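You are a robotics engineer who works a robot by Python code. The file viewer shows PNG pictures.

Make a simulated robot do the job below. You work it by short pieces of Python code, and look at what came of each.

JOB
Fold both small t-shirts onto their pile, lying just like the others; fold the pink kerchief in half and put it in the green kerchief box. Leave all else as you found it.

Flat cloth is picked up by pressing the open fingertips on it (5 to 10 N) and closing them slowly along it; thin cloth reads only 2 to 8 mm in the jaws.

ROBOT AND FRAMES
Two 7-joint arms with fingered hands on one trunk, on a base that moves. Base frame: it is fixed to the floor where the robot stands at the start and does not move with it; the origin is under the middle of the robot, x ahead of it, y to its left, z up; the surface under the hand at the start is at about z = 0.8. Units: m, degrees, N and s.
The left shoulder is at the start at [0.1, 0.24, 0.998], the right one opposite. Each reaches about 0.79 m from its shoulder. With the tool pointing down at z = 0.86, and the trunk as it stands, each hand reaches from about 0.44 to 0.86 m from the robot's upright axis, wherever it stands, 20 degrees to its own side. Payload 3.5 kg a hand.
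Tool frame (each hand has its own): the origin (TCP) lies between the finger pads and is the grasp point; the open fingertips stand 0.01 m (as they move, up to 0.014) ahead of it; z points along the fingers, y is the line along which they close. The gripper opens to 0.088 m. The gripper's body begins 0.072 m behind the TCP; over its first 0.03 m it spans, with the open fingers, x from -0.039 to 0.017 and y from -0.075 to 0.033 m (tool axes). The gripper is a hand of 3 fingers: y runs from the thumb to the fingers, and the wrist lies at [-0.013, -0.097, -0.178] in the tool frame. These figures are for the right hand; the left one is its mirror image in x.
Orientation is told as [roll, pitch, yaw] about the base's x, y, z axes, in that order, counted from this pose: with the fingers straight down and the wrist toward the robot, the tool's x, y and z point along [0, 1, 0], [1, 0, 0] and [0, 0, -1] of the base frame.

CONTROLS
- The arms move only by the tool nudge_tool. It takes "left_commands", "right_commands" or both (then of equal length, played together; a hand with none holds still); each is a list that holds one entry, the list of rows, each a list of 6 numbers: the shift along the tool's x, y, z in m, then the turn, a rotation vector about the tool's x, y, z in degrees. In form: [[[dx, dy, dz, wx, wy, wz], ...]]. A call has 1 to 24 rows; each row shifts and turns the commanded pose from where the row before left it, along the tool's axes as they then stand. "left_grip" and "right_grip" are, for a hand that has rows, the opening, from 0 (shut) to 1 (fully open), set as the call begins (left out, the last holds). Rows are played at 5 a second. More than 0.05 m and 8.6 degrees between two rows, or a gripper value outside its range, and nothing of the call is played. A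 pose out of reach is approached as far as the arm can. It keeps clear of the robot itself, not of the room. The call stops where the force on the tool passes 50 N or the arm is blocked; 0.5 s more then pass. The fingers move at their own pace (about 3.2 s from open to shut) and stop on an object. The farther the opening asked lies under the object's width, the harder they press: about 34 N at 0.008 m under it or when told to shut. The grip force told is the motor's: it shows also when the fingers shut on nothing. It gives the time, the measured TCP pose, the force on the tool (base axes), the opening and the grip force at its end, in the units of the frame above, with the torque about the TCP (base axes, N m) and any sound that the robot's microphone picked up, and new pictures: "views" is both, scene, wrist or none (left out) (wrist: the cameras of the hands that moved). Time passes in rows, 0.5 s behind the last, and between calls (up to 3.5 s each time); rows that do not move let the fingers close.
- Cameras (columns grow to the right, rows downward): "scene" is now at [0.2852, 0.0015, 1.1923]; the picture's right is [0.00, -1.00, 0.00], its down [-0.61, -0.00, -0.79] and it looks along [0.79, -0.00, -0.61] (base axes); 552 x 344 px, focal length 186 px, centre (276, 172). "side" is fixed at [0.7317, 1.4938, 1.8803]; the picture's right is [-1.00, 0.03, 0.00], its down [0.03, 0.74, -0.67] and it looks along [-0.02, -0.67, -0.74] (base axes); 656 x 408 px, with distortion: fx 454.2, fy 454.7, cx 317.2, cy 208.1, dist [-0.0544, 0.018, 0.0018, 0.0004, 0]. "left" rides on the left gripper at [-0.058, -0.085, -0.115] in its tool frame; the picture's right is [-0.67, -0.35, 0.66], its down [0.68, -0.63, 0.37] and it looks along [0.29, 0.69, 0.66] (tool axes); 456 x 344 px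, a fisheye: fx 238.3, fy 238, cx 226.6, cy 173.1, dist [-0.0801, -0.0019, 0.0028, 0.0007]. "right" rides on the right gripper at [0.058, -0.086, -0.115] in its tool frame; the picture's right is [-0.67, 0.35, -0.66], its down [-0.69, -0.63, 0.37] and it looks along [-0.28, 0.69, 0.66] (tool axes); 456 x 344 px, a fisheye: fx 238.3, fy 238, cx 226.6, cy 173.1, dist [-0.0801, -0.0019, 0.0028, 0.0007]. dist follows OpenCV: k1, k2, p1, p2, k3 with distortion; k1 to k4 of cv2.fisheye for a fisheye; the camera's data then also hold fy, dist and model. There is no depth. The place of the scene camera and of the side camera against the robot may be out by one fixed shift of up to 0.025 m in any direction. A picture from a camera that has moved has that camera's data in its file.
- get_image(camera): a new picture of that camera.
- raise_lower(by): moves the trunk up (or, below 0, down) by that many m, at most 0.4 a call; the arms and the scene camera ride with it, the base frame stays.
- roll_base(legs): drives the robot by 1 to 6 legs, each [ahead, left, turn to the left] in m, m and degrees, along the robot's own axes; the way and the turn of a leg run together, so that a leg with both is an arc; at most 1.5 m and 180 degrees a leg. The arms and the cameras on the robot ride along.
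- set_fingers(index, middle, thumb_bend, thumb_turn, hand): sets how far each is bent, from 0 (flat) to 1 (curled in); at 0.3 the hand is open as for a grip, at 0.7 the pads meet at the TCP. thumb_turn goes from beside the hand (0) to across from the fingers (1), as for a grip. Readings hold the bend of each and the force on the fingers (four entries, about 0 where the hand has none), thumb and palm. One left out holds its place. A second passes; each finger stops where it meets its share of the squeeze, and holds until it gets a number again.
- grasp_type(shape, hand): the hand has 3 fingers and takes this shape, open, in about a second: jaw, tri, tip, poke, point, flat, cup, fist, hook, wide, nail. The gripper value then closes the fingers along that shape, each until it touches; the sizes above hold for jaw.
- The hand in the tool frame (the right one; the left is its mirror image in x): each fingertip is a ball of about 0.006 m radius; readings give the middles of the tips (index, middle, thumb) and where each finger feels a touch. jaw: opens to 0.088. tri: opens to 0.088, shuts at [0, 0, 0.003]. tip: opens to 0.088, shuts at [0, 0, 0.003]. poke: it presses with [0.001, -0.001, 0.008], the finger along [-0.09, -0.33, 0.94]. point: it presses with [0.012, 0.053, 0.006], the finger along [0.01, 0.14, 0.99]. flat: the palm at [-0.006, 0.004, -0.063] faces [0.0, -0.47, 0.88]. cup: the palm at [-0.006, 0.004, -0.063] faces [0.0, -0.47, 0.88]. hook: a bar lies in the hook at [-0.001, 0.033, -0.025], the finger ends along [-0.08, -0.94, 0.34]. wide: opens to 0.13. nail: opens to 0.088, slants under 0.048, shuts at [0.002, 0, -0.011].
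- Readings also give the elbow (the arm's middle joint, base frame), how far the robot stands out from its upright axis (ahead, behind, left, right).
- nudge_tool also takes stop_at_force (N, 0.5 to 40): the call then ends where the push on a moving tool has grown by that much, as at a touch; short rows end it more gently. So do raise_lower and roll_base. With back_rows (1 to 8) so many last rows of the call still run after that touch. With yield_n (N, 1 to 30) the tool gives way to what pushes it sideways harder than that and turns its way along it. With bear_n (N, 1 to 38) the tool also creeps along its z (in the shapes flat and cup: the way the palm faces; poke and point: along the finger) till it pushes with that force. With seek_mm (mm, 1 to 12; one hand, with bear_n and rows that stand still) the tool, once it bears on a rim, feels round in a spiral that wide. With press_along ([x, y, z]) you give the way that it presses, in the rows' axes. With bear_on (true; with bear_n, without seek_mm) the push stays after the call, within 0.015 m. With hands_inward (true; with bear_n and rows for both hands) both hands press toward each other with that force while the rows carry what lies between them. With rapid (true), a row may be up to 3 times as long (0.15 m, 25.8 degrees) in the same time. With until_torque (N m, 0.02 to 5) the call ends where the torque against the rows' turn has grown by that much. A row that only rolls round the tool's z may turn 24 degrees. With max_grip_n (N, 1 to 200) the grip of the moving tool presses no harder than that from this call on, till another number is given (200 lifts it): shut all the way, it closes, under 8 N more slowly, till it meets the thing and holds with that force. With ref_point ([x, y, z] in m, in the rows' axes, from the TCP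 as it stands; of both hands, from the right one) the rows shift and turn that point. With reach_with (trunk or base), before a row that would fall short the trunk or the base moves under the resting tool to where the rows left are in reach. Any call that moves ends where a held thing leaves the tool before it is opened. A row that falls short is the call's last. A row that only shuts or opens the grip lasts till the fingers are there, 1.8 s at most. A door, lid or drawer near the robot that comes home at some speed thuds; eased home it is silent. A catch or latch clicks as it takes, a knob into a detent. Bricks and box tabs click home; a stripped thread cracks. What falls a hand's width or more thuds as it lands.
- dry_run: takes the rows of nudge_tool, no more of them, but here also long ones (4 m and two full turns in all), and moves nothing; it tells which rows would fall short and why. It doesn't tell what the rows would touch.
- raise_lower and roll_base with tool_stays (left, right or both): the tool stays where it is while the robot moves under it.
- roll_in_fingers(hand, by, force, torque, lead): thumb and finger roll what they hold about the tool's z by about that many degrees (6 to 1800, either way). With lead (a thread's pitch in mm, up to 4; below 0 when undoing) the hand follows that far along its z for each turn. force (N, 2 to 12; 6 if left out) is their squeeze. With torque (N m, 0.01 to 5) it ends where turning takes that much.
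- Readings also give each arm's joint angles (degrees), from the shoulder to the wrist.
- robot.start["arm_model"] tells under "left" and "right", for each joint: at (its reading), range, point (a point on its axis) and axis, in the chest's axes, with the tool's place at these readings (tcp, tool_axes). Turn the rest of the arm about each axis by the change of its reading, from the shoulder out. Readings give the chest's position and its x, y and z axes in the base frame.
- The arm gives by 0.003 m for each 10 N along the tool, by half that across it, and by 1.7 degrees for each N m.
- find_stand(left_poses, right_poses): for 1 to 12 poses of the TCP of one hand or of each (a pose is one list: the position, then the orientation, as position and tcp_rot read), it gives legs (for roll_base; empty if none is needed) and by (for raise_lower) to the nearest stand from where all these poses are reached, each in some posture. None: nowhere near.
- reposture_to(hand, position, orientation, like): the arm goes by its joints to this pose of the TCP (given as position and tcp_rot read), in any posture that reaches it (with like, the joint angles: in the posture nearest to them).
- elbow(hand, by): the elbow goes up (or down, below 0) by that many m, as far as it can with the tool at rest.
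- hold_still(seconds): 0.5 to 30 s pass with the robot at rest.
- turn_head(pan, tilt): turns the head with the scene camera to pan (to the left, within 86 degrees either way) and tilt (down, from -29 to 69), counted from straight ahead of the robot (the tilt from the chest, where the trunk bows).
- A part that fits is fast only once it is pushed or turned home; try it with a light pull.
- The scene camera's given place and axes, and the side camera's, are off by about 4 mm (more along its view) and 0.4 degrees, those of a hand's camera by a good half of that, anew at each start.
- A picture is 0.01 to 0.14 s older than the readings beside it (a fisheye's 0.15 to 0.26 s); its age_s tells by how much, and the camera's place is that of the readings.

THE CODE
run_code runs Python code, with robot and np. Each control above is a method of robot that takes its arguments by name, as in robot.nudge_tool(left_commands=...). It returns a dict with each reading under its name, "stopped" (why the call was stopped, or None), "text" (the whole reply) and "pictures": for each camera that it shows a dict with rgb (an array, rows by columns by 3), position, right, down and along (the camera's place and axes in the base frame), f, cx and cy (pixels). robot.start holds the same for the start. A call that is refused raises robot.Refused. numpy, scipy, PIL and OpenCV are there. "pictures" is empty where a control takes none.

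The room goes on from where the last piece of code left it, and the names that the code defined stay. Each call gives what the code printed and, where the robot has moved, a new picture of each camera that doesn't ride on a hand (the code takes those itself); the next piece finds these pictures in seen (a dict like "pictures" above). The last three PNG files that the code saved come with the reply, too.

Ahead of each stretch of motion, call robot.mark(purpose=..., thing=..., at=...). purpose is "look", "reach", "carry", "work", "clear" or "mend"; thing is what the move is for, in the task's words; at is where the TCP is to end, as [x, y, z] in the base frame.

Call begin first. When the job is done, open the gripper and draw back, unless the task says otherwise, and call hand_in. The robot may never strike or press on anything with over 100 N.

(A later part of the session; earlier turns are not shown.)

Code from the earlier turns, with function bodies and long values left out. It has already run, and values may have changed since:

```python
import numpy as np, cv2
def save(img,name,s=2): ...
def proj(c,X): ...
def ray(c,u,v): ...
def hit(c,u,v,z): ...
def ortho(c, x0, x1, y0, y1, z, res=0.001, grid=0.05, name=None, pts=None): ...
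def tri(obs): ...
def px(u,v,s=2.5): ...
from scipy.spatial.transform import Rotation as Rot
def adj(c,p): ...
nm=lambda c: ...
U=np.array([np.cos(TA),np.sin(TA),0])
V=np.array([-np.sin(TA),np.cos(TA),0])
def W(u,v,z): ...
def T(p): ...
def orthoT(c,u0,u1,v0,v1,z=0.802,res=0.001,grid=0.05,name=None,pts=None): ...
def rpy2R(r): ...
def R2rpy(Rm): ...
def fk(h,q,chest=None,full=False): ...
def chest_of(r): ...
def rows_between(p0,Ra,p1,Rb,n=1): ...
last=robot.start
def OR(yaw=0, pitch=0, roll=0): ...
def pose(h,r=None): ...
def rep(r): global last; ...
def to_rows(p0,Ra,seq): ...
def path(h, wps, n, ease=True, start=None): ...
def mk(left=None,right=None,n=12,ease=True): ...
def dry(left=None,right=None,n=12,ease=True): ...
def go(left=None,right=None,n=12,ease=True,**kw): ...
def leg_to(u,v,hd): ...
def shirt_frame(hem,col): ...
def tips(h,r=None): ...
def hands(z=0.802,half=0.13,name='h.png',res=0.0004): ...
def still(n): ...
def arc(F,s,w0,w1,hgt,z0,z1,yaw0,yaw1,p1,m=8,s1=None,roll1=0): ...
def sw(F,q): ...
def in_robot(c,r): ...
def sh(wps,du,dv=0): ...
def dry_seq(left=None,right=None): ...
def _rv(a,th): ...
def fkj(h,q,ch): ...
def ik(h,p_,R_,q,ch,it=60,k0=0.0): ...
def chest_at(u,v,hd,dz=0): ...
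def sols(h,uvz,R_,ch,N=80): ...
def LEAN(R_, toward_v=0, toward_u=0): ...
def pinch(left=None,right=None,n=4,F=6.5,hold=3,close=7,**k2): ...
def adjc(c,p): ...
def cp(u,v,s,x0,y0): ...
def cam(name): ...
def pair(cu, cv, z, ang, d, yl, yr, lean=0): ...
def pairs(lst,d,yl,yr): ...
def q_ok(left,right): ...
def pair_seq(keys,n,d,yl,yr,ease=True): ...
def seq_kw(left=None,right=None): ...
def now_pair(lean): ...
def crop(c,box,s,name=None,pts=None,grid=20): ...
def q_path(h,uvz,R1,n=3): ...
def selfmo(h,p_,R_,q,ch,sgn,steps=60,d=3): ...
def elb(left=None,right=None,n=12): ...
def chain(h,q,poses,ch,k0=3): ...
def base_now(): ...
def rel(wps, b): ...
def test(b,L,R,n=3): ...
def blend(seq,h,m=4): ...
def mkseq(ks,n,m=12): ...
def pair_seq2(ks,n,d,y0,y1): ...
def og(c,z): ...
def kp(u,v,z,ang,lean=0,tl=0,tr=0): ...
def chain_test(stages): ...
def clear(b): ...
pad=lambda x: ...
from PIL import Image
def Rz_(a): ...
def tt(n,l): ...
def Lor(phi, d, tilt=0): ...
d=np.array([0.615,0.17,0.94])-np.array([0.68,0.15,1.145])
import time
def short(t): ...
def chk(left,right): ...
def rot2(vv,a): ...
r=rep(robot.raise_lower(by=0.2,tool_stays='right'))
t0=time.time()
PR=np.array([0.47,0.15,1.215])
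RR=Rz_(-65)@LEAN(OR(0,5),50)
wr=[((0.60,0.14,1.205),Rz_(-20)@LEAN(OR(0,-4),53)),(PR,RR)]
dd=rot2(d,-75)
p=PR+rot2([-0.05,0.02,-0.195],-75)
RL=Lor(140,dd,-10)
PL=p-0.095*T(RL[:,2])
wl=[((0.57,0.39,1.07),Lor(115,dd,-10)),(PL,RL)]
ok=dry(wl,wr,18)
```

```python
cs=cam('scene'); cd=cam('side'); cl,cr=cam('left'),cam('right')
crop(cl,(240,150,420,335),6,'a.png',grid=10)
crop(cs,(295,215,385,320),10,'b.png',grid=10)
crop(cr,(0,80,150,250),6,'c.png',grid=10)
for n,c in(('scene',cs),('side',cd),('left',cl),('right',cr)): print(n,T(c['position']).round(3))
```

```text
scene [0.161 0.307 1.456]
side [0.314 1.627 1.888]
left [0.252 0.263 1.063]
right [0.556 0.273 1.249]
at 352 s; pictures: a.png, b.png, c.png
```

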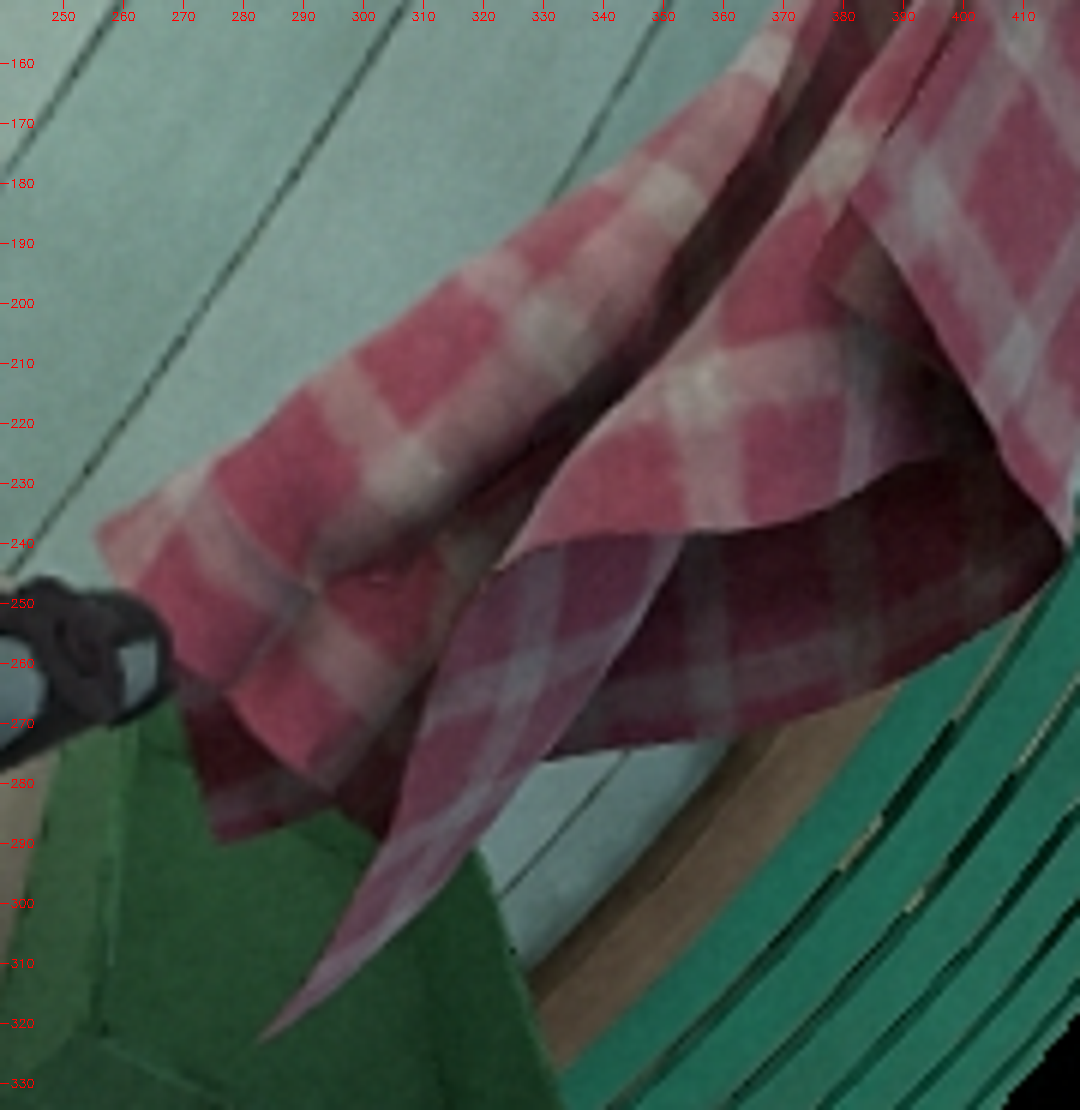

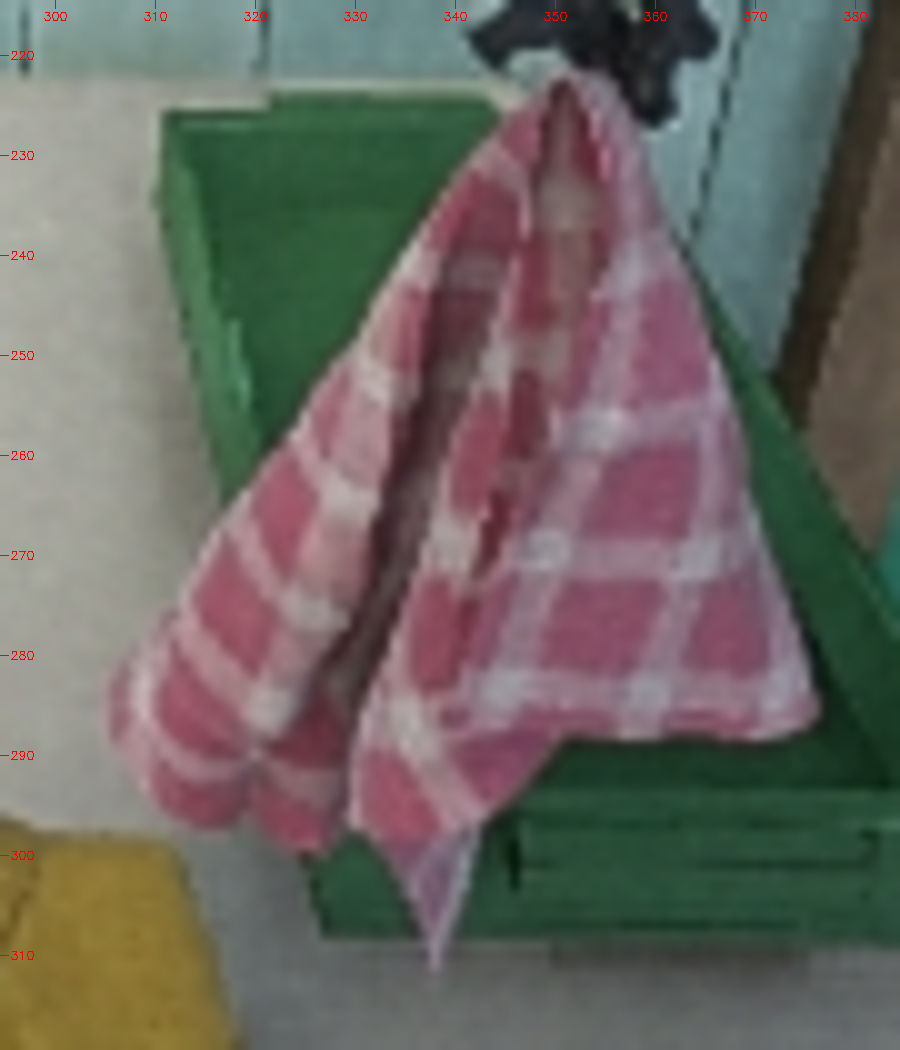

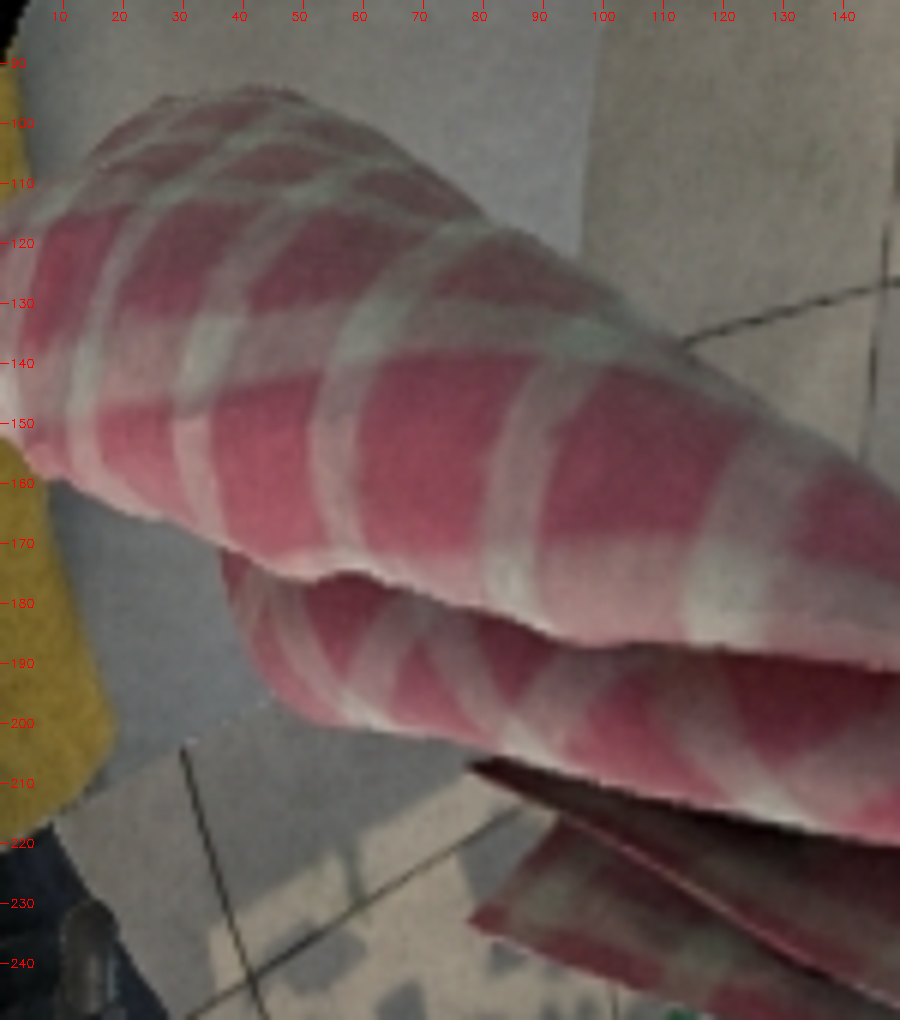

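```python
G={}
for k,a,b in[('5,0',(277,263),(319,296)),('5,1',(290,249),(320,290.5)),('5,2',(306,229),(321.5,285)),('5,3',(331,206),(326,275)),('5,4',(351,183),(329.5,264.5)),('5,5',(367,159),(332,253)),
 ('4,0',(257,240),(309.5,293)),('4,1',(271,232),(310,288.5)),('4,2',(295,213),(309,284)),('6,0',(295,280),(327.5,299)),('6,1',(306,265),(328,292)),('6,2',(317,243),(329,283)),('nl',(283,323),(338,312)),('lobe2',(324,243),(329.5,296)),('l2x',(356,215),(336,287))]:
    X,res=tri([(cl,*a),(cs,*b)]); G[k]=T(X); print(k,T(X).round(4),np.round(res,1).tolist())
print(T(tips('left')))
```

```text
5,0 [0.4718 0.2047 0.9905] [[0.7, 0.5], [-0.4, -0.1]]
5,1 [0.4727 0.2035 1.0095] [[0.5, 0.4], [-0.3, -0.1]]
5,2 [0.4686 0.2035 1.035 ] [[0.9, 0.6], [-0.4, -0.1]]
5,3 [0.4708 0.1954 1.0662] [[0.8, 0.5], [-0.4, -0.1]]
5,4 [0.4741 0.1896 1.0961] [[0.6, 0.4], [-0.3, -0.1]]
5,5 [0.4778 0.1862 1.127 ] [[0.4, 0.3], [-0.2, -0.1]]
4,0 [0.473  0.2321 0.9991] [[3.7, 2.1], [-1.7, -0.0]]
4,1 [0.4751 0.2285 1.0127] [[1.1, 0.6], [-0.5, -0.0]]
4,2 [0.4648 0.2284 1.0418] [[-4.4, -2.8], [2.1, 0.3]]
6,0 [0.466  0.1819 0.9874] [[-1.3, -0.9], [0.7, 0.2]]
6,1 [0.4716 0.1813 1.005 ] [[-1.2, -0.9], [0.7, 0.2]]
6,2 [0.479  0.182  1.0283] [[0.5, 0.4], [-0.3, -0.1]]
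nl [0.4691 0.1502 0.933 ] [[0.2, 0.2], [-0.1, -0.1]]
lobe2 [0.4407 0.1907 1.0374] [[0.1, 0.1], [-0.0, -0.0]]
l2x [0.4374 0.1817 1.0721] [[0.4, 0.3], [-0.2, -0.1]]
[[0.42409314 0.2839487  1.03271289]
 [0.36931829 0.28765344 1.01774893]
 [0.38285409 0.23808622 1.01622823]]
at 352 s; pictures: none, as the robot has not moved
```

```python
Pp=np.array([0.472,0.193,1.008])
def full(left,right):
    kw={}
    for h,w in(('left',left),('right',right)):
        if w is not None: kw[h+'_commands']=[to_rows(*pose(h),[(W(*a[0]),a[1]) for a in w])]
    return robot.dry_run(**kw)['text']
for yaw in(0,15,30):
  for ln in(115,130,145,160):
    R_=Rz_(yaw)@LEAN(OR(0),ln)
    w=[((0.45,0.27,0.975),Rz_(yaw/2+20)@LEAN(OR(0),(ln+90)/2)),(Pp+[0,0.01,-0.04],R_),(Pp,R_)]
    w2=w+[((0.50,0.28,1.04),LEAN(OR(0),80)),((0.53,0.36,1.12),LEAN(OR(0),40)),((0.55,0.40,1.12),LEAN(OR(0),15))]
    print(yaw,ln,chk(w,None),chk(w2,None))
print(full(w,None))
```

```text
0 115 ok 0.029/16.0*
0 130 ok 0.029/16.0*
0 145 ok 0.029/16.0*
0 160 0.016/9.0 0.016/9.0*
15 115 ok 0.029/16.0*
15 130 ok 0.029/16.0*
15 145 ok 0.029/16.0*
15 160 0.021/11.0 0.021/11.0*
30 115 ok 0.029/16.0*
30 130 ok 0.029/16.0*
30 145 0.009/3.0* 0.009/3.0*
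30 160 0.028/14.0 0.028/14.0*
left hand would fall short: row 2, 3 (row 2: the arm is stretched; short by 0.028 m and 14.0 degrees; the last pose is in reach with the trunk moved by -0.1 m; with reach_with the robot looks for a place from which the rows are in reach)
left fingertips at the last pose, as now bent (base frame): [[0.537, 0.072, 1.012], [0.502, 0.07, 0.969], [0.475, 0.055, 1.011]]
at 352 s; pictures: scene, side
```

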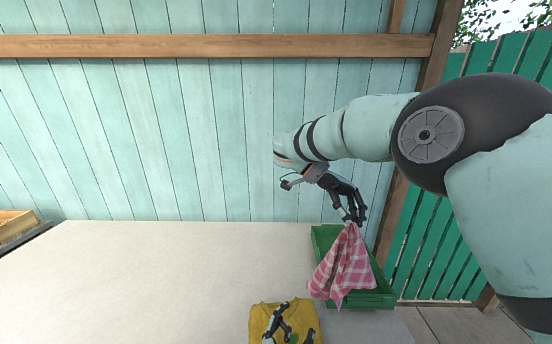

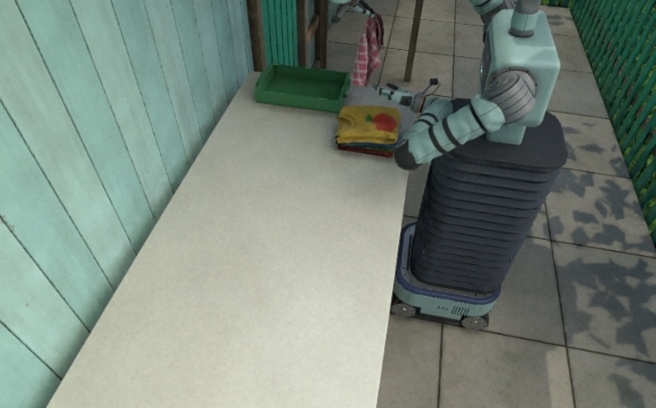

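```python
R_=LEAN(OR(0),135)
w=[((0.45,0.27,0.975),Rz_(20)@LEAN(OR(0),112)),(Pp+[0,0.01,-0.04],R_),(Pp,R_)]
print(full(w+[((0.50,0.28,1.04),LEAN(OR(0),80)),((0.53,0.36,1.12),LEAN(OR(0),40)),((0.55,0.40,1.12),LEAN(OR(0),15))],None)[:400])
for name,ws in {
 'a':[((0.58,0.30,1.04),LEAN(OR(0),90)),((0.66,0.36,1.10),LEAN(OR(0),55)),((0.62,0.36,1.10),LEAN(OR(0),15))],
 'b':[((0.58,0.30,1.04),LEAN(OR(0),90)),((0.66,0.33,1.05),Rz_(20)@LEAN(OR(0),55)),((0.62,0.33,1.05),Rz_(22)@LEAN(OR(0),15))],
 'c':[((0.58,0.30,1.04),LEAN(OR(0),90)),((0.62,0.33,1.0),LEAN(OR(0),55)),((0.58,0.33,1.0),Rz_(22)@LEAN(OR(0),15))],
 'd':[((0.60,0.33,1.06),Rz_(15)@LEAN(OR(0),95)),((0.74,0.36,1.10),LEAN(OR(0),60)),((0.62,0.33,1.05),Rz_(22)@LEAN(OR(0),15))],
 'e':[((0.55,0.30,1.04),LEAN(OR(0),90)),((0.55,0.33,1.0),LEAN(OR(0),50)),((0.55,0.33,0.98),Rz_(22)@LEAN(OR(0),15))],
 }.items():
    print(name,full(w+ws,None).split('\n')[0][:260])
```

```text
left hand would fall short: row 6 (row 6: joint 3, 5 at its end (1 is at the shoulder); short by 0.029 m and 16.0 degrees; another posture of the arm reaches the last pose; with reach_with the robot looks for a place from which the rows are in reach)
left fingertips at the last pose, as now bent (base frame): [[0.665, 0.235, 1.117], [0.636, 0.262, 1.157], [0.604, 0.252, 1.118]]
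a left hand would fall short: row 6 (row 6: joint 3, 7 at its end (1 is at the shoulder); short by 0.011 m and 13.0 degrees; another posture of the arm reaches the last pose; with reach_with the robot looks for a place from which the rows are in reach)
b every row is in reach
c every row is in reach
d every row is in reach
e left hand would fall short: row 6 (row 6: joint 3, 5 at its end (1 is at the shoulder); short by 0.012 m and 25.0 degrees; another posture of the arm reaches the last pose; with reach_with the robot looks for a place from which the rows are in reach)
at 352 s; pictures: scene, side
```

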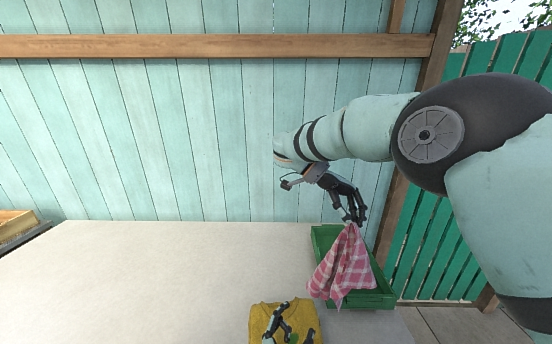

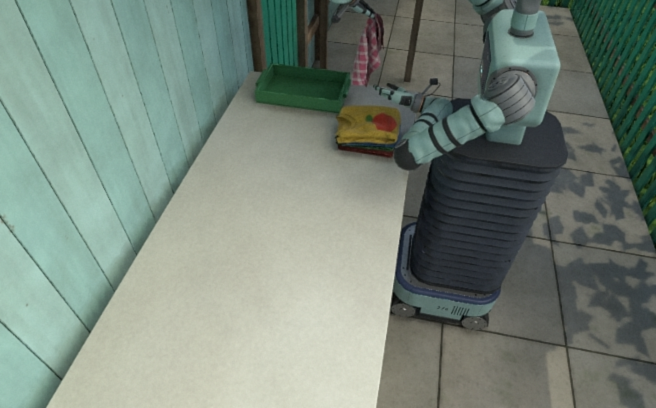

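```python
def chestT(r):
    C=np.array(r['chest axes']).T; return np.array(r['chest position']),C
Bm=np.column_stack([U,V,[0,0,1.]])
def lowchest(up=0.0):
    # chest pose for a trunk 'up' above the start height, at the present stand (interpolated between the two seen poses)
    f=up/0.2; u0,v0,h0=base_now(); pit=19.4+(4.1-19.4)*f; x=0.073+(-0.005-0.073)*f; z=1.005+0.217*f
    Rh=Bm@Rz_(h0); return W(u0,v0,0)+Rh@np.array([x,0,z]),Rh@Rot.from_euler('y',pit,degrees=True).as_matrix()
def emu(wps,b,up):
    pn,Cn=chestT(last); pl,Cl=lowchest(up); M=Cn@Cl.T
    return [(T(pn+M@(W(*w[0])-pl)),M@w[1]) for w in rel(wps,b)]
print(chestT(last),lowchest(0.2))
def two(Lp,e,RL_,RR_,D=0.212):
    e=np.array(e,float); e/=np.linalg.norm(e); return (np.array(Lp),RL_),(np.array(Lp)+D*e,RR_)
K=[two((0.57,0.27,1.02),(-0.15,-0.62,0.77),LEAN(OR(0),90),Rz_(-30)@LEAN(OR(0),35)),
   two((0.62,0.33,1.02),(0.1,-0.9,0.42),Rz_(20)@LEAN(OR(0),55),Rz_(-5)@LEAN(OR(0,-10),15)),
   two((0.58,0.33,1.0),(0.37,-0.93,0),Rz_(22)@LEAN(OR(0),20),Rz_(5)@LEAN(OR(0,-10),0))]
wl=w+[k[0] for k in K]; wr=[(PR,RR)]*3+[k[1] for k in K]
print(chk(wl,wr))
def boxp(u,v,z,lean,tl=0,tr=-15,L=20,D=0.214):
    return ((u-D/2,v,z),Rz_(90)@LEAN(LEAN(OR(tl),0,lean),L)),((u+D/2,v,z),Rz_(90)@LEAN(OR(tr),0,lean))
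for up in(0.0,0.08):
  for b in[(0.36,-0.48,68),(0.38,-0.45,68),(0.45,-0.50,78)]:
    ks=[boxp(0.73,0.165,0.99,-12),boxp(0.73,0.165,0.93,-12),boxp(0.73,0.085,0.89,-5),boxp(0.73,0.005,0.825,0)]
    print(up,b,clear(b),full(wl+emu([k[0] for k in ks],b,up),wr+emu([k[1] for k in ks],b,up)).split('left fingertips')[0][:330])
```

```text
(array([0.0922, 0.3117, 1.2211]), array([[ 9.658e-01,  2.503e-01,  6.790e-02],
       [-2.497e-01,  9.682e-01, -1.780e-02],
       [-7.020e-02,  2.000e-04,  9.975e-01]])) (array([0.09407037, 0.3107941 , 1.222     ]), array([[ 0.96345381,  0.25881905,  0.06906123],
       [-0.25815667,  0.96592583, -0.0185049 ],
       [-0.07149744,  0.        ,  0.99744078]]))
0.036/29.0*
0.0 (0.36, -0.48, 68) (np.float64(0.143), np.float64(0.127)) left hand would fall short: row 6, 7, 8, 9, 10 (row 6: joint 3, 5 at its end (1 is at the shoulder); short by 0.036 m and 29.0 degrees; another posture of the arm reaches the last pose; with reach_with the robot looks for a place from which the rows are in reach)

0.0 (0.38, -0.45, 68) (np.float64(0.113), np.float64(0.092)) left hand would fall short: row 6, 7, 8, 9, 10 (row 6: joint 3, 5 at its end (1 is at the shoulder); short by 0.036 m and 29.0 degrees; another posture of the arm reaches the last pose; with reach_with the robot looks for a place from which the rows are in reach)

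0.0 (0.45, -0.5, 78) (np.float64(0.179), np.float64(0.164)) left hand would fall short: row 6, 7, 8, 9, 10 (row 6: joint 3, 5 at its end (1 is at the shoulder); short by 0.036 m and 29.0 degrees; another posture of the arm reaches the last pose; with reach_with the robot looks for a place from which the rows are in reach)

0.08 (0.36, -0.48, 68) (np.float64(0.143), np.float64(0.127)) left hand would fall short: row 6, 7, 8, 9, 10 (row 6: joint 3, 5 at its end (1 is at the shoulder); short by 0.036 m and 29.0 degrees; another posture of the arm reaches the last pose; with reach_with the robot looks for a place from which the rows are in reach)

0.08 (0.38, -0.45, 68) (np.float64(0.113), np.float64(0.092)) left hand would fall short: row 6, 7, 8, 9, 10 (row 6: joint 3, 5 at its end (1 is at the shoulder); short by 0.036 m and 29.0 degrees; another posture of the arm reaches the last pose; with reach_with the robot looks for a place from which the rows are in reach)

0.08 (0.45, -0.5, 78) (np.float64(0.179), np.float64(0.164)) left hand would fall short: row 6, 7, 8, 9, 10 (row 6: joint 3, 5 at its end (1 is at the shoulder); short by 0.036 m and 29.0 degrees; another posture of the arm reaches the last pose; with reach_with the robot looks for a place from which the rows are in reach)
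at 352 s; pictures: scene, side
```

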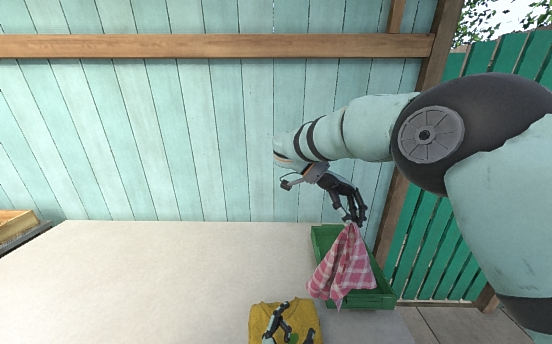

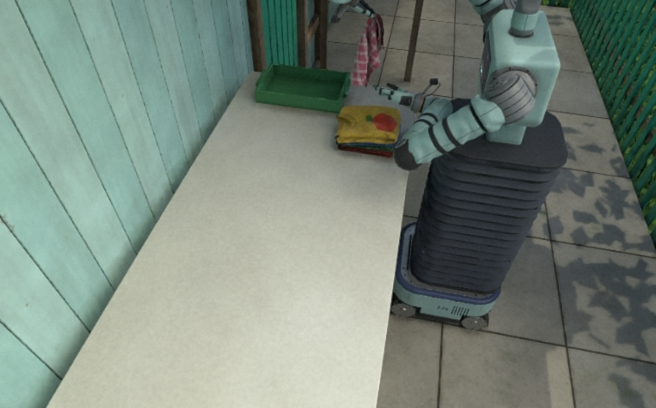

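```python
t0=time.time(); rg_=np.random.default_rng(1)
b=(0.36,-0.48,68)
ks=[boxp(0.73,0.165,0.99,-12),boxp(0.73,0.165,0.93,-12),boxp(0.73,0.085,0.89,-5),boxp(0.73,0.005,0.825,0)]
tailL=emu([k[0] for k in ks],b,0.0); tailR=emu([k[1] for k in ks],b,0.0)
print([np.round(t[0],3) for t in tailL],[np.round(t[0],3) for t in tailR])
good=[]
for i in range(90):
    k1=(rg_.uniform(0.52,0.68),rg_.uniform(0.22,0.38),rg_.uniform(1.0,1.15),rg_.uniform(-10,30),rg_.uniform(80,105))
    k2=(rg_.uniform(0.60,0.76),rg_.uniform(0.30,0.45),rg_.uniform(1.02,1.2),rg_.uniform(-10,35),rg_.uniform(45,65))
    ws=[(k[:3],Rz_(k[3])@LEAN(OR(0),k[4])) for k in(k1,k2)]
    s=chk(w+ws+tailL,None)
    if s=='ok': good.append((k1,k2))
    print(np.round(k1,2),np.round(k2,2),s) if s=='ok' or i<6 else None
print(len(good),time.time()-t0)
```

```text
[array([0.614, 0.328, 1.372]), array([0.63 , 0.328, 1.314]), array([0.569, 0.298, 1.256]), array([0.515, 0.267, 1.174])] [array([0.693, 0.13 , 1.393]), array([0.709, 0.13 , 1.335]), array([0.648, 0.1  , 1.277]), array([0.594, 0.069, 1.195])]
[ 0.6   0.37  1.02 27.95 87.8 ] [ 0.67  0.42  1.09 14.73 45.55] 0.25/30.0*
[ 0.64  0.31  1.05 21.54 87.58] [ 0.67  0.32  1.09 -0.84 50.25] 0.155/26.0*
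[  0.64   0.26   1.07  29.23 104.04] [ 0.72  0.38  1.07 -2.77 64.4 ] 0.039/7.0*
[ 0.6   0.24  1.09 21.07 95.33] [ 0.75  0.31  1.12 10.67 46.25] 0.218/28.0*
[  0.62   0.36   1.09   0.4  101.  ] [ 0.68  0.38  1.16 -3.34 61.39] 0.033/8.0*
[ 0.63  0.35  1.03 22.09 84.78] [ 0.61  0.43  1.18 29.44 54.44] 0.022/5.0*
0 32.084593057632446
at 352 s; pictures: scene, side
```

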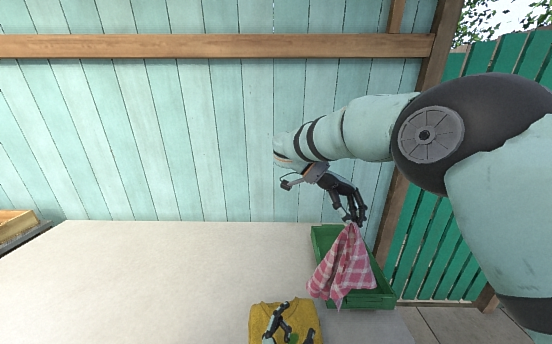

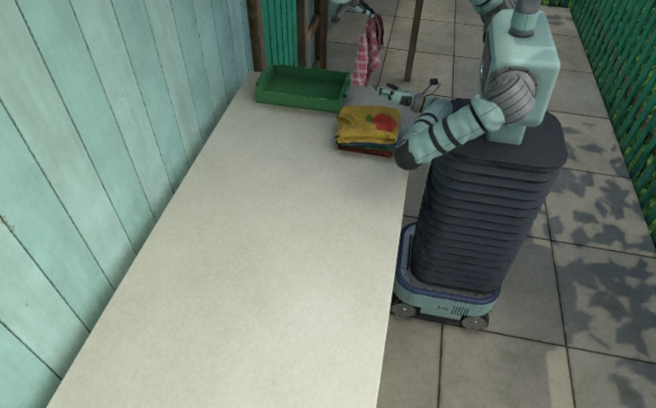

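```python
t0=time.time()
pathsL={'b':[((0.58,0.30,1.04),LEAN(OR(0),90)),((0.66,0.33,1.05),Rz_(20)@LEAN(OR(0),55)),((0.62,0.33,1.05),Rz_(22)@LEAN(OR(0),15))],
 'd':[((0.60,0.33,1.06),Rz_(15)@LEAN(OR(0),95)),((0.74,0.36,1.10),LEAN(OR(0),60)),((0.62,0.33,1.05),Rz_(22)@LEAN(OR(0),15))],
 'f':[((0.56,0.33,1.10),LEAN(OR(0),90)),((0.60,0.42,1.16),Rz_(25)@LEAN(OR(0),55))]}
def first(t): return t.split('\n')[0].replace('left hand would fall short: ','').replace(' (1 is at the shoulder)','')[:110]
for up in(0.0,0.08,0.15):
  for b in[(0.36,-0.48,68),(0.45,-0.45,78),(0.62,-0.42,90)]:
    ks=[boxp(0.73,0.165,0.99,-12),boxp(0.73,0.165,0.93,-12),boxp(0.73,0.085,0.89,-5),boxp(0.73,0.005,0.825,0)]
    tailL=emu([k[0] for k in ks],b,up); tailR=emu([k[1] for k in ks],b,up)
    print(up,b,np.round(clear(b),3),'R',first(full(None,[k[1] for k in K]+tailR)))
    for n_,ws in pathsL.items(): print('    ',n_,first(full(w+ws+tailL,None)))
print(time.time()-t0)
```

```text
0.0 (0.36, -0.48, 68) [0.143 0.127] R every row is in reach
     b row 7, 8, 9, 10 (row 7: the arm would meet the other arm; short by 0.201 m and 18.0 degrees; another posture o
     d row 7, 8, 9, 10 (row 7: the arm would meet the other arm; short by 0.198 m and 17.0 degrees; another posture o
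     f row 6, 7, 8, 9 (row 6: joint 3, 5 at its end; short by 0.233 m and 38.0 degrees; another posture of the arm re
0.0 (0.45, -0.45, 78) [0.129 0.114] R every row is in reach
     b row 7, 8, 9 (row 7: the arm would meet the other arm; short by 0.146 m and 13.0 degrees; another posture of th
     d row 7, 8, 9 (row 7: the arm would meet the other arm; short by 0.145 m and 13.0 degrees; another posture of th
     f row 6, 7, 8, 9 (row 6: joint 3, 5 at its end; short by 0.242 m and 39.0 degrees; another posture of the arm re
0.0 (0.62, -0.42, 90) [0.125 0.137] R right hand would fall short: row 7 (row 7: joint 4 at its end; short by 0.065 m and 3.0 degrees; the last pose
     b every row is in reach
     d every row is in reach
     f row 6, 7, 8, 9 (row 6: joint 3, 5 at its end; short by 0.228 m and 44.0 degrees; another posture of the arm re
0.08 (0.36, -0.48, 68) [0.143 0.127] R every row is in reach
     b row 7, 8 (row 7: the arm would meet the other arm; short by 0.079 m and 10.0 degrees; another posture of the a
     d row 7, 8 (row 7: the arm would meet the other arm; short by 0.064 m and 8.0 degrees; another posture of the ar
     f row 6, 7, 8, 9 (row 6: joint 3, 5 at its end; short by 0.134 m and 37.0 degrees; another posture of the arm re
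0.08 (0.45, -0.45, 78) [0.129 0.114] R every row is in reach
     b row 7 (row 7: the arm would meet the other arm; short by 0.017 m and 2.0 degrees; another posture of the arm r
     d row 7 (row 7: the arm would meet the other arm; short by 0.016 m and 2.0 degrees; another posture of the arm r
     f row 6, 7, 8, 9 (row 6: joint 3, 5 at its end; short by 0.145 m and 38.0 degrees; another posture of the arm re
0.08 (0.62, -0.42, 90) [0.125 0.137] R right hand would fall short: row 7 (row 7: joint 3, 5 at its end; short by 0.014 m and 0.0 degrees; another po
     b every row is in reach
     d every row is in reach
     f row 6, 7, 8, 9 (row 6: joint 3, 5 at its end; short by 0.114 m and 42.0 degrees; another posture of the arm re
0.15 (0.36, -0.48, 68) [0.143 0.127] R right hand would fall short: row 5 (row 5: joint 7 at its end; short by 0.009 m and 0.0 degrees; another postu
     b every row is in reach
     d row 7 (row 7: the arm would meet the other arm; short by 0.007 m and 1.0 degrees; another posture of the arm r
     f row 6, 7, 8, 9 (row 6: joint 3, 5 at its end; short by 0.152 m and 37.0 degrees; another posture of the arm re
0.15 (0.45, -0.45, 78) [0.129 0.114] R every row is in reach
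     b every row is in reach
     d every row is in reach
     f row 6, 7, 8, 9 (row 6: joint 3, 5 at its end; short by 0.156 m and 37.0 degrees; another posture of the arm re
0.15 (0.62, -0.42, 90) [0.125 0.137] R right hand would fall short: row 7 (row 7: joint 3, 5 at its end; short by 0.081 m and 3.0 degrees; another po
     b every row is in reach
     d every row is in reach
     f row 6, 7, 8, 9 (row 6: joint 3, 5 at its end; short by 0.121 m and 40.0 degrees; another posture of the arm re
8.598171472549438
at 352 s; pictures: scene, side
```

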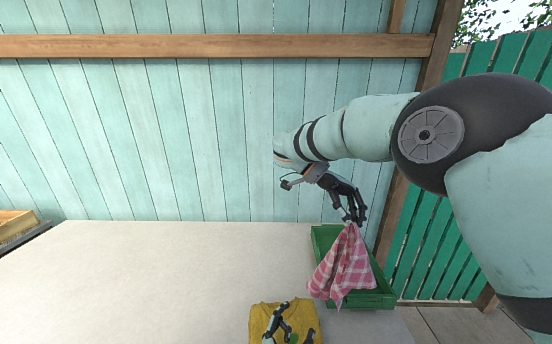

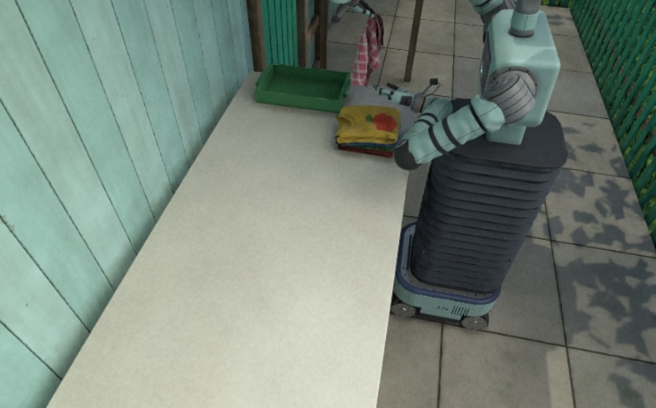

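```python
robot.mark(purpose='mend',thing='pink kerchief',at=[float(x) for x in W(0.47,0.15,1.365)])
r=rep(robot.raise_lower(by=0.15))
cs=cam('scene'); cd=cam('side'); cl,cr=cam('left'),cam('right')
crop(cl,(240,150,420,335),6,'a.png',grid=10)
crop(cs,(295,225,395,340),9,'b.png',grid=10)
```

```text
t 353.4 stopped: None
  left uvz [0.4022 0.2643 1.0707] rpy [-88.7 -14.6  50.1] F [-0.6, -2.6, 3.9] w 0.052 gf 0.0 ff [0.0, 0.0, 0.1, 0.1, 0.1, 0.0] q [51.6, 15.3, -92.4, 111.1, 78.8, 133.9, -60.9] elb [0.28 0.58 1.08]
  right uvz [0.4695 0.149  1.2611] rpy [-49.9   3.1 -68.8] F [-1.2, -0.7, 2.0] w 0.0 gf 9.6 ff [0.0, 0.0, 0.0, 0.0, 0.1, 0.0] q [132.2, 17.6, -146.6, 58.8, -110.8, 154.1, -172.1] elb [0.3  0.16 1.46]
  base uv [0.0154 0.3246] head 0.0 chest [-1.000e-03  3.250e-01  1.268e+00] [-0.343, 0.112]
  > right hand out of reach, approached as far as the arm can: row 1
  > stops so far: 2
at 356 s; pictures: scene, side, a.png, b.png
```

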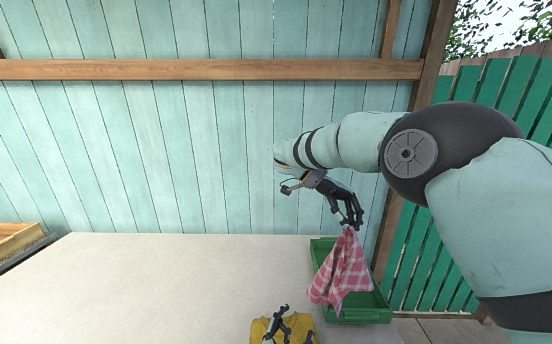

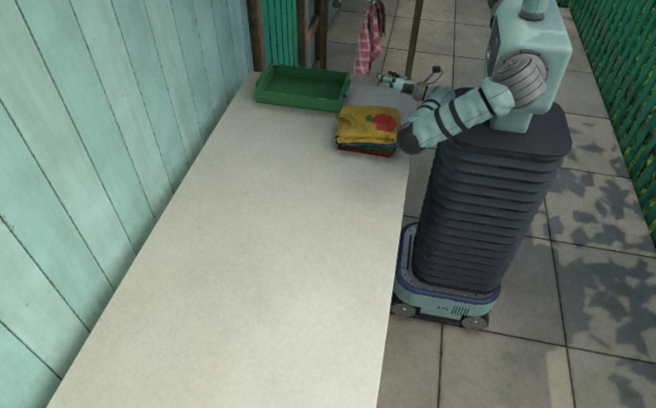

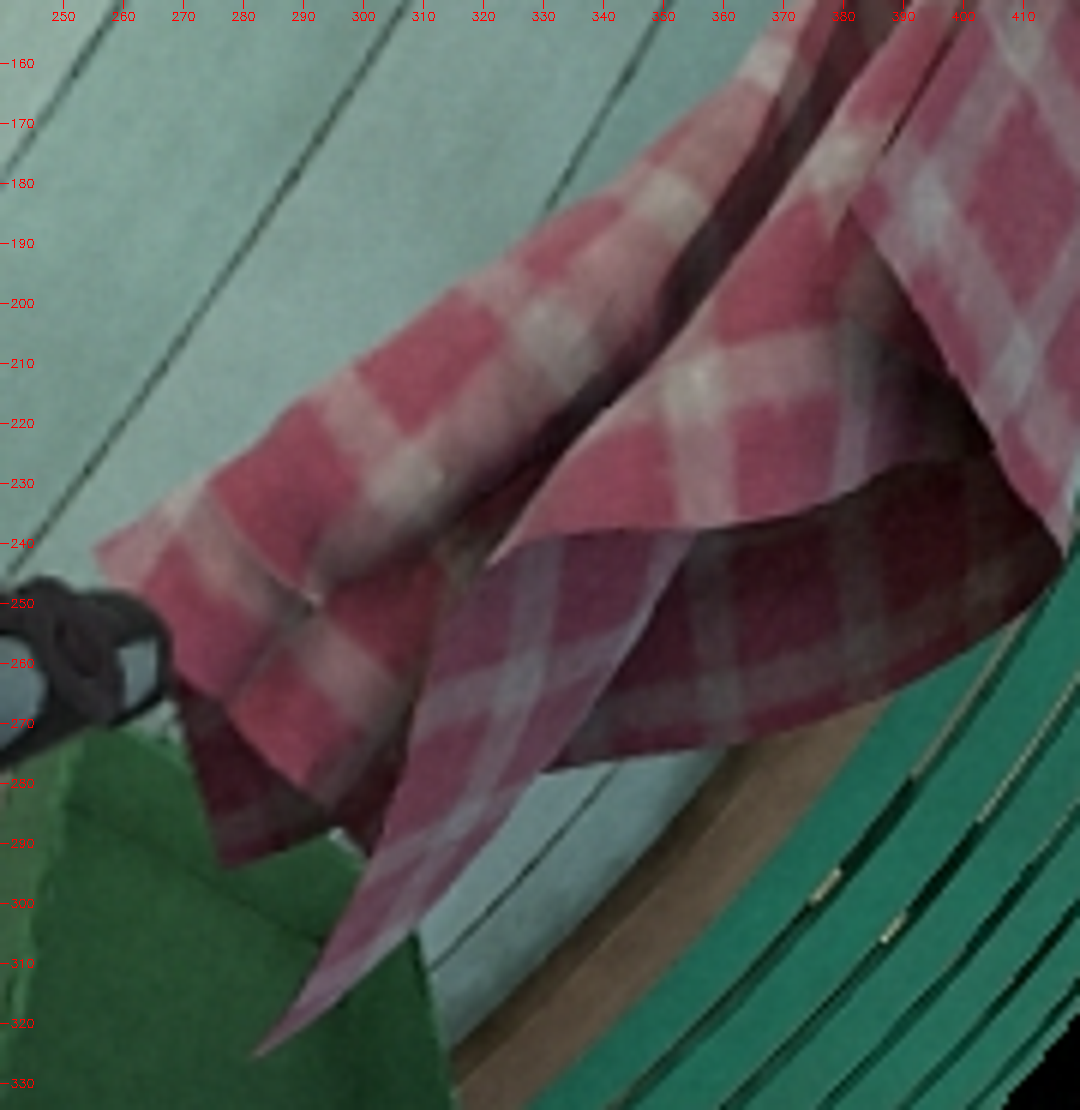

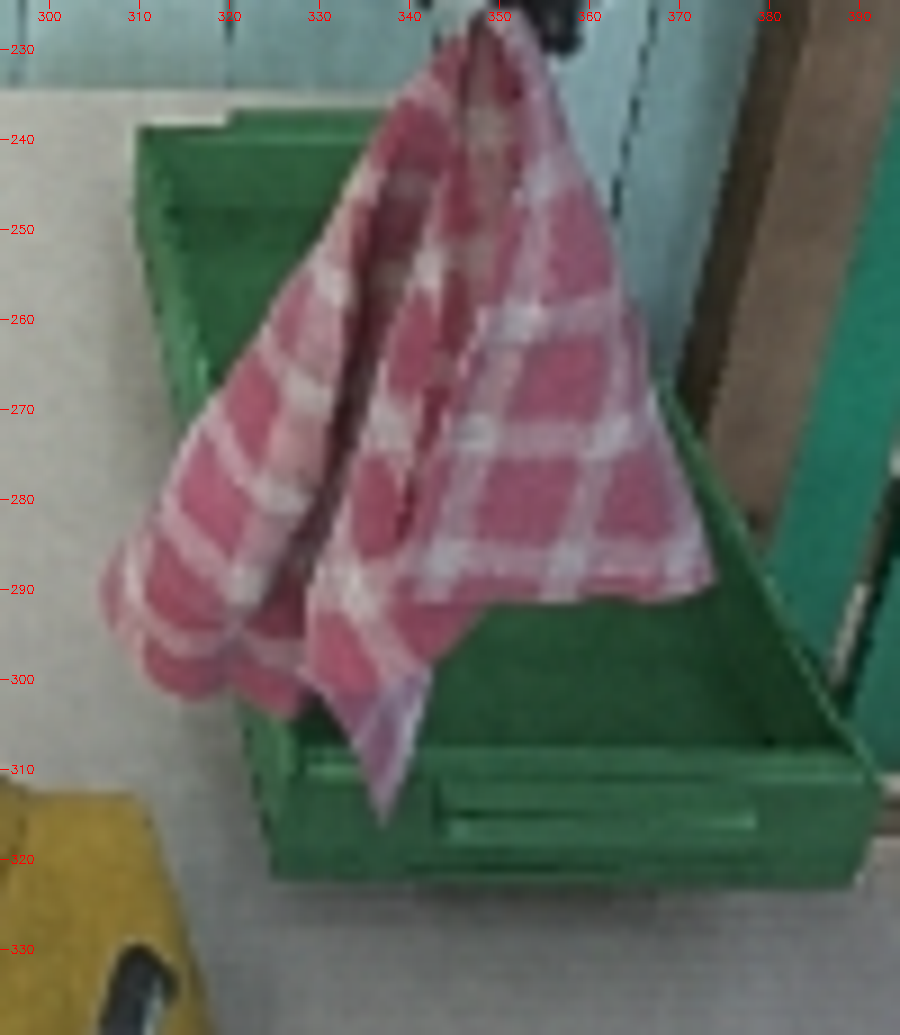

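```python
print(last['chest axes'],last['chest position'])
off=Pp-np.array([0.469,0.1496,1.2154])
for pr,yaw in[((0.46,0.15,1.35),-55),((0.45,0.15,1.35),-55),((0.45,0.15,1.35),-50),((0.44,0.13,1.35),-60),((0.46,0.15,1.35),-45)]:
    RR2=Rz_(yaw)@LEAN(OR(0,5),50); P2=np.array(pr)+rot2(off,yaw+65); R_=Rz_(yaw+65)@LEAN(OR(0),135)
    wl=[(P2+[-0.025,0.075,-0.045],Rz_(30)@LEAN(OR(0),112)),(P2+[0,0.02,-0.045],R_),(P2,R_)]
    wr=[(pr,RR2)]*3
    print(pr,yaw,first(full(wl,wr)))
```

```text
[[0.9675, -0.2501, -0.0377], [0.2503, 0.9682, 0.0], [0.0365, -0.0095, 0.9993]] [0.0833, 0.3143, 1.2682]
(0.46, 0.15, 1.35) -55 right hand would fall short: row 1, 2, 3 (row 1: joint 3, 7 at its end; short by 0.08 m and 9.0 degrees; the l
(0.45, 0.15, 1.35) -55 right hand would fall short: row 1, 2, 3 (row 1: joint 3, 7 at its end; short by 0.074 m and 8.0 degrees; the 
(0.45, 0.15, 1.35) -50 right hand would fall short: row 1, 2, 3 (row 1: joint 3, 7 at its end; short by 0.056 m and 9.0 degrees; the 
(0.44, 0.13, 1.35) -60 right hand would fall short: row 1, 2, 3 (row 1: joint 3, 7 at its end; short by 0.068 m and 4.0 degrees; the 
(0.46, 0.15, 1.35) -45 right hand would fall short: row 1, 2, 3 (row 1: joint 3, 7 at its end; short by 0.046 m and 10.0 degrees; the
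at 356 s; pictures: scene, side
```

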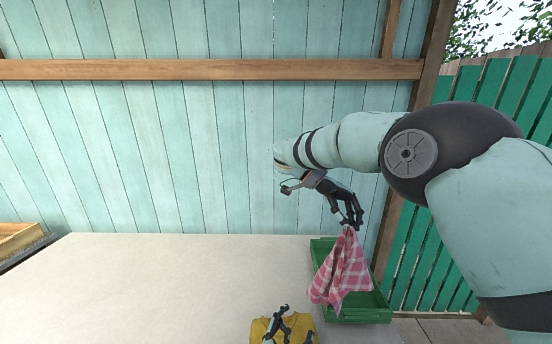

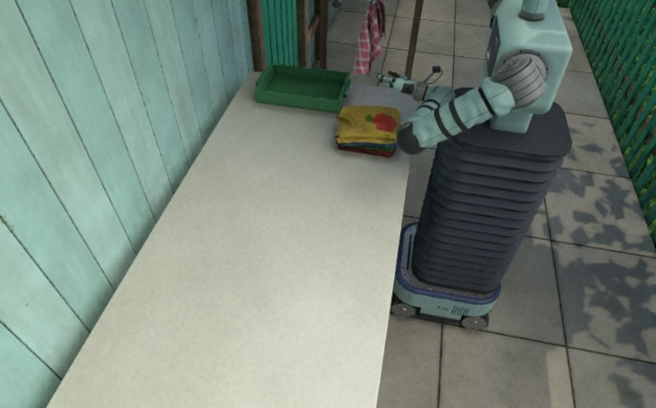

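```python
PR=np.array([0.46,0.15,1.26]); RR=Rz_(-55)@LEAN(OR(0,5),50)
wl=[((0.43,0.285,1.055),Rz_(25)@LEAN(OR(0),103))]; wr=[(PR,RR)]
if dry(wl,wr,7):
    robot.mark(purpose='mend',thing='pink kerchief',at=[float(x) for x in W(0.46,0.15,1.37)])
    go(wl,wr,7)
    r=rep(robot.raise_lower(by=0.11))
    cs=cam('scene'); cd=cam('side'); cl,cr=cam('left'),cam('right')
    Image.fromarray(cl['rgb']).resize((1368,1032),Image.LANCZOS).save('a.png')
    crop(cs,(295,225,395,340),9,'b.png',grid=10)
```

```text
every row is in reach
t 357.7 stopped: None
  left uvz [0.4293 0.2856 1.0548] rpy [-102.6    0.    24.9] F [0.2, -0.5, 4.5] w 0.052 gf 0.1 ff [0.0, 0.0, 0.0, 0.1, 0.1, 0.1] q [69.9, 28.0, -112.3, 110.0, 96.0, 108.6, 5.1] elb [0.33 0.63 1.17]
  right uvz [0.4587 0.1501 1.2606] rpy [-50.2   3.  -58.8] F [0.3, -0.9, 2.7] w 0.0 gf 9.1 ff [0.0, 0.1, 0.0, 0.1, 0.0, 0.0] q [134.8, 22.4, -137.8, 69.9, -112.5, 145.2, -163.0] elb [0.29 0.15 1.48]
  base uv [0.0154 0.3246] head 0.0 chest [-1.000e-03  3.260e-01  1.268e+00] [-0.343, 0.112]
  > left joints allow a turn about the tool's z of: [360.0, -160.0]
  > right joints allow a turn about the tool's z of: [10.0, -30.0]
  > stops so far: 2
t 359.5 stopped: None
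  left uvz [0.4291 0.2855 1.1644] rpy [-103.     0.    24.8] F [0.3, -1.6, 5.4] w 0.052 gf 0.0 ff [0.0, 0.1, 0.1, 0.0, 0.0, 0.0] q [36.7, 30.5, -78.5, 107.8, 95.4, 68.7, 3.7] elb [0.22 0.68 1.17]
  right uvz [0.459  0.1504 1.3694] rpy [-50.2   3.  -58.9] F [-2.1, 0.4, 1.4] w 0.0 gf 8.9 ff [0.0, 0.1, 0.1, 0.0, 0.1, 0.0] q [134.1, 16.3, -146.6, 65.5, -100.3, 137.5, -163.0] elb [0.27 0.17 1.59]
  base uv [0.0154 0.3246] head 0.0 chest [-0.012  0.326  1.378] [-0.453, 0.002]
  > stops so far: 2
at 362 s; pictures: scene, side, a.png, b.png
```

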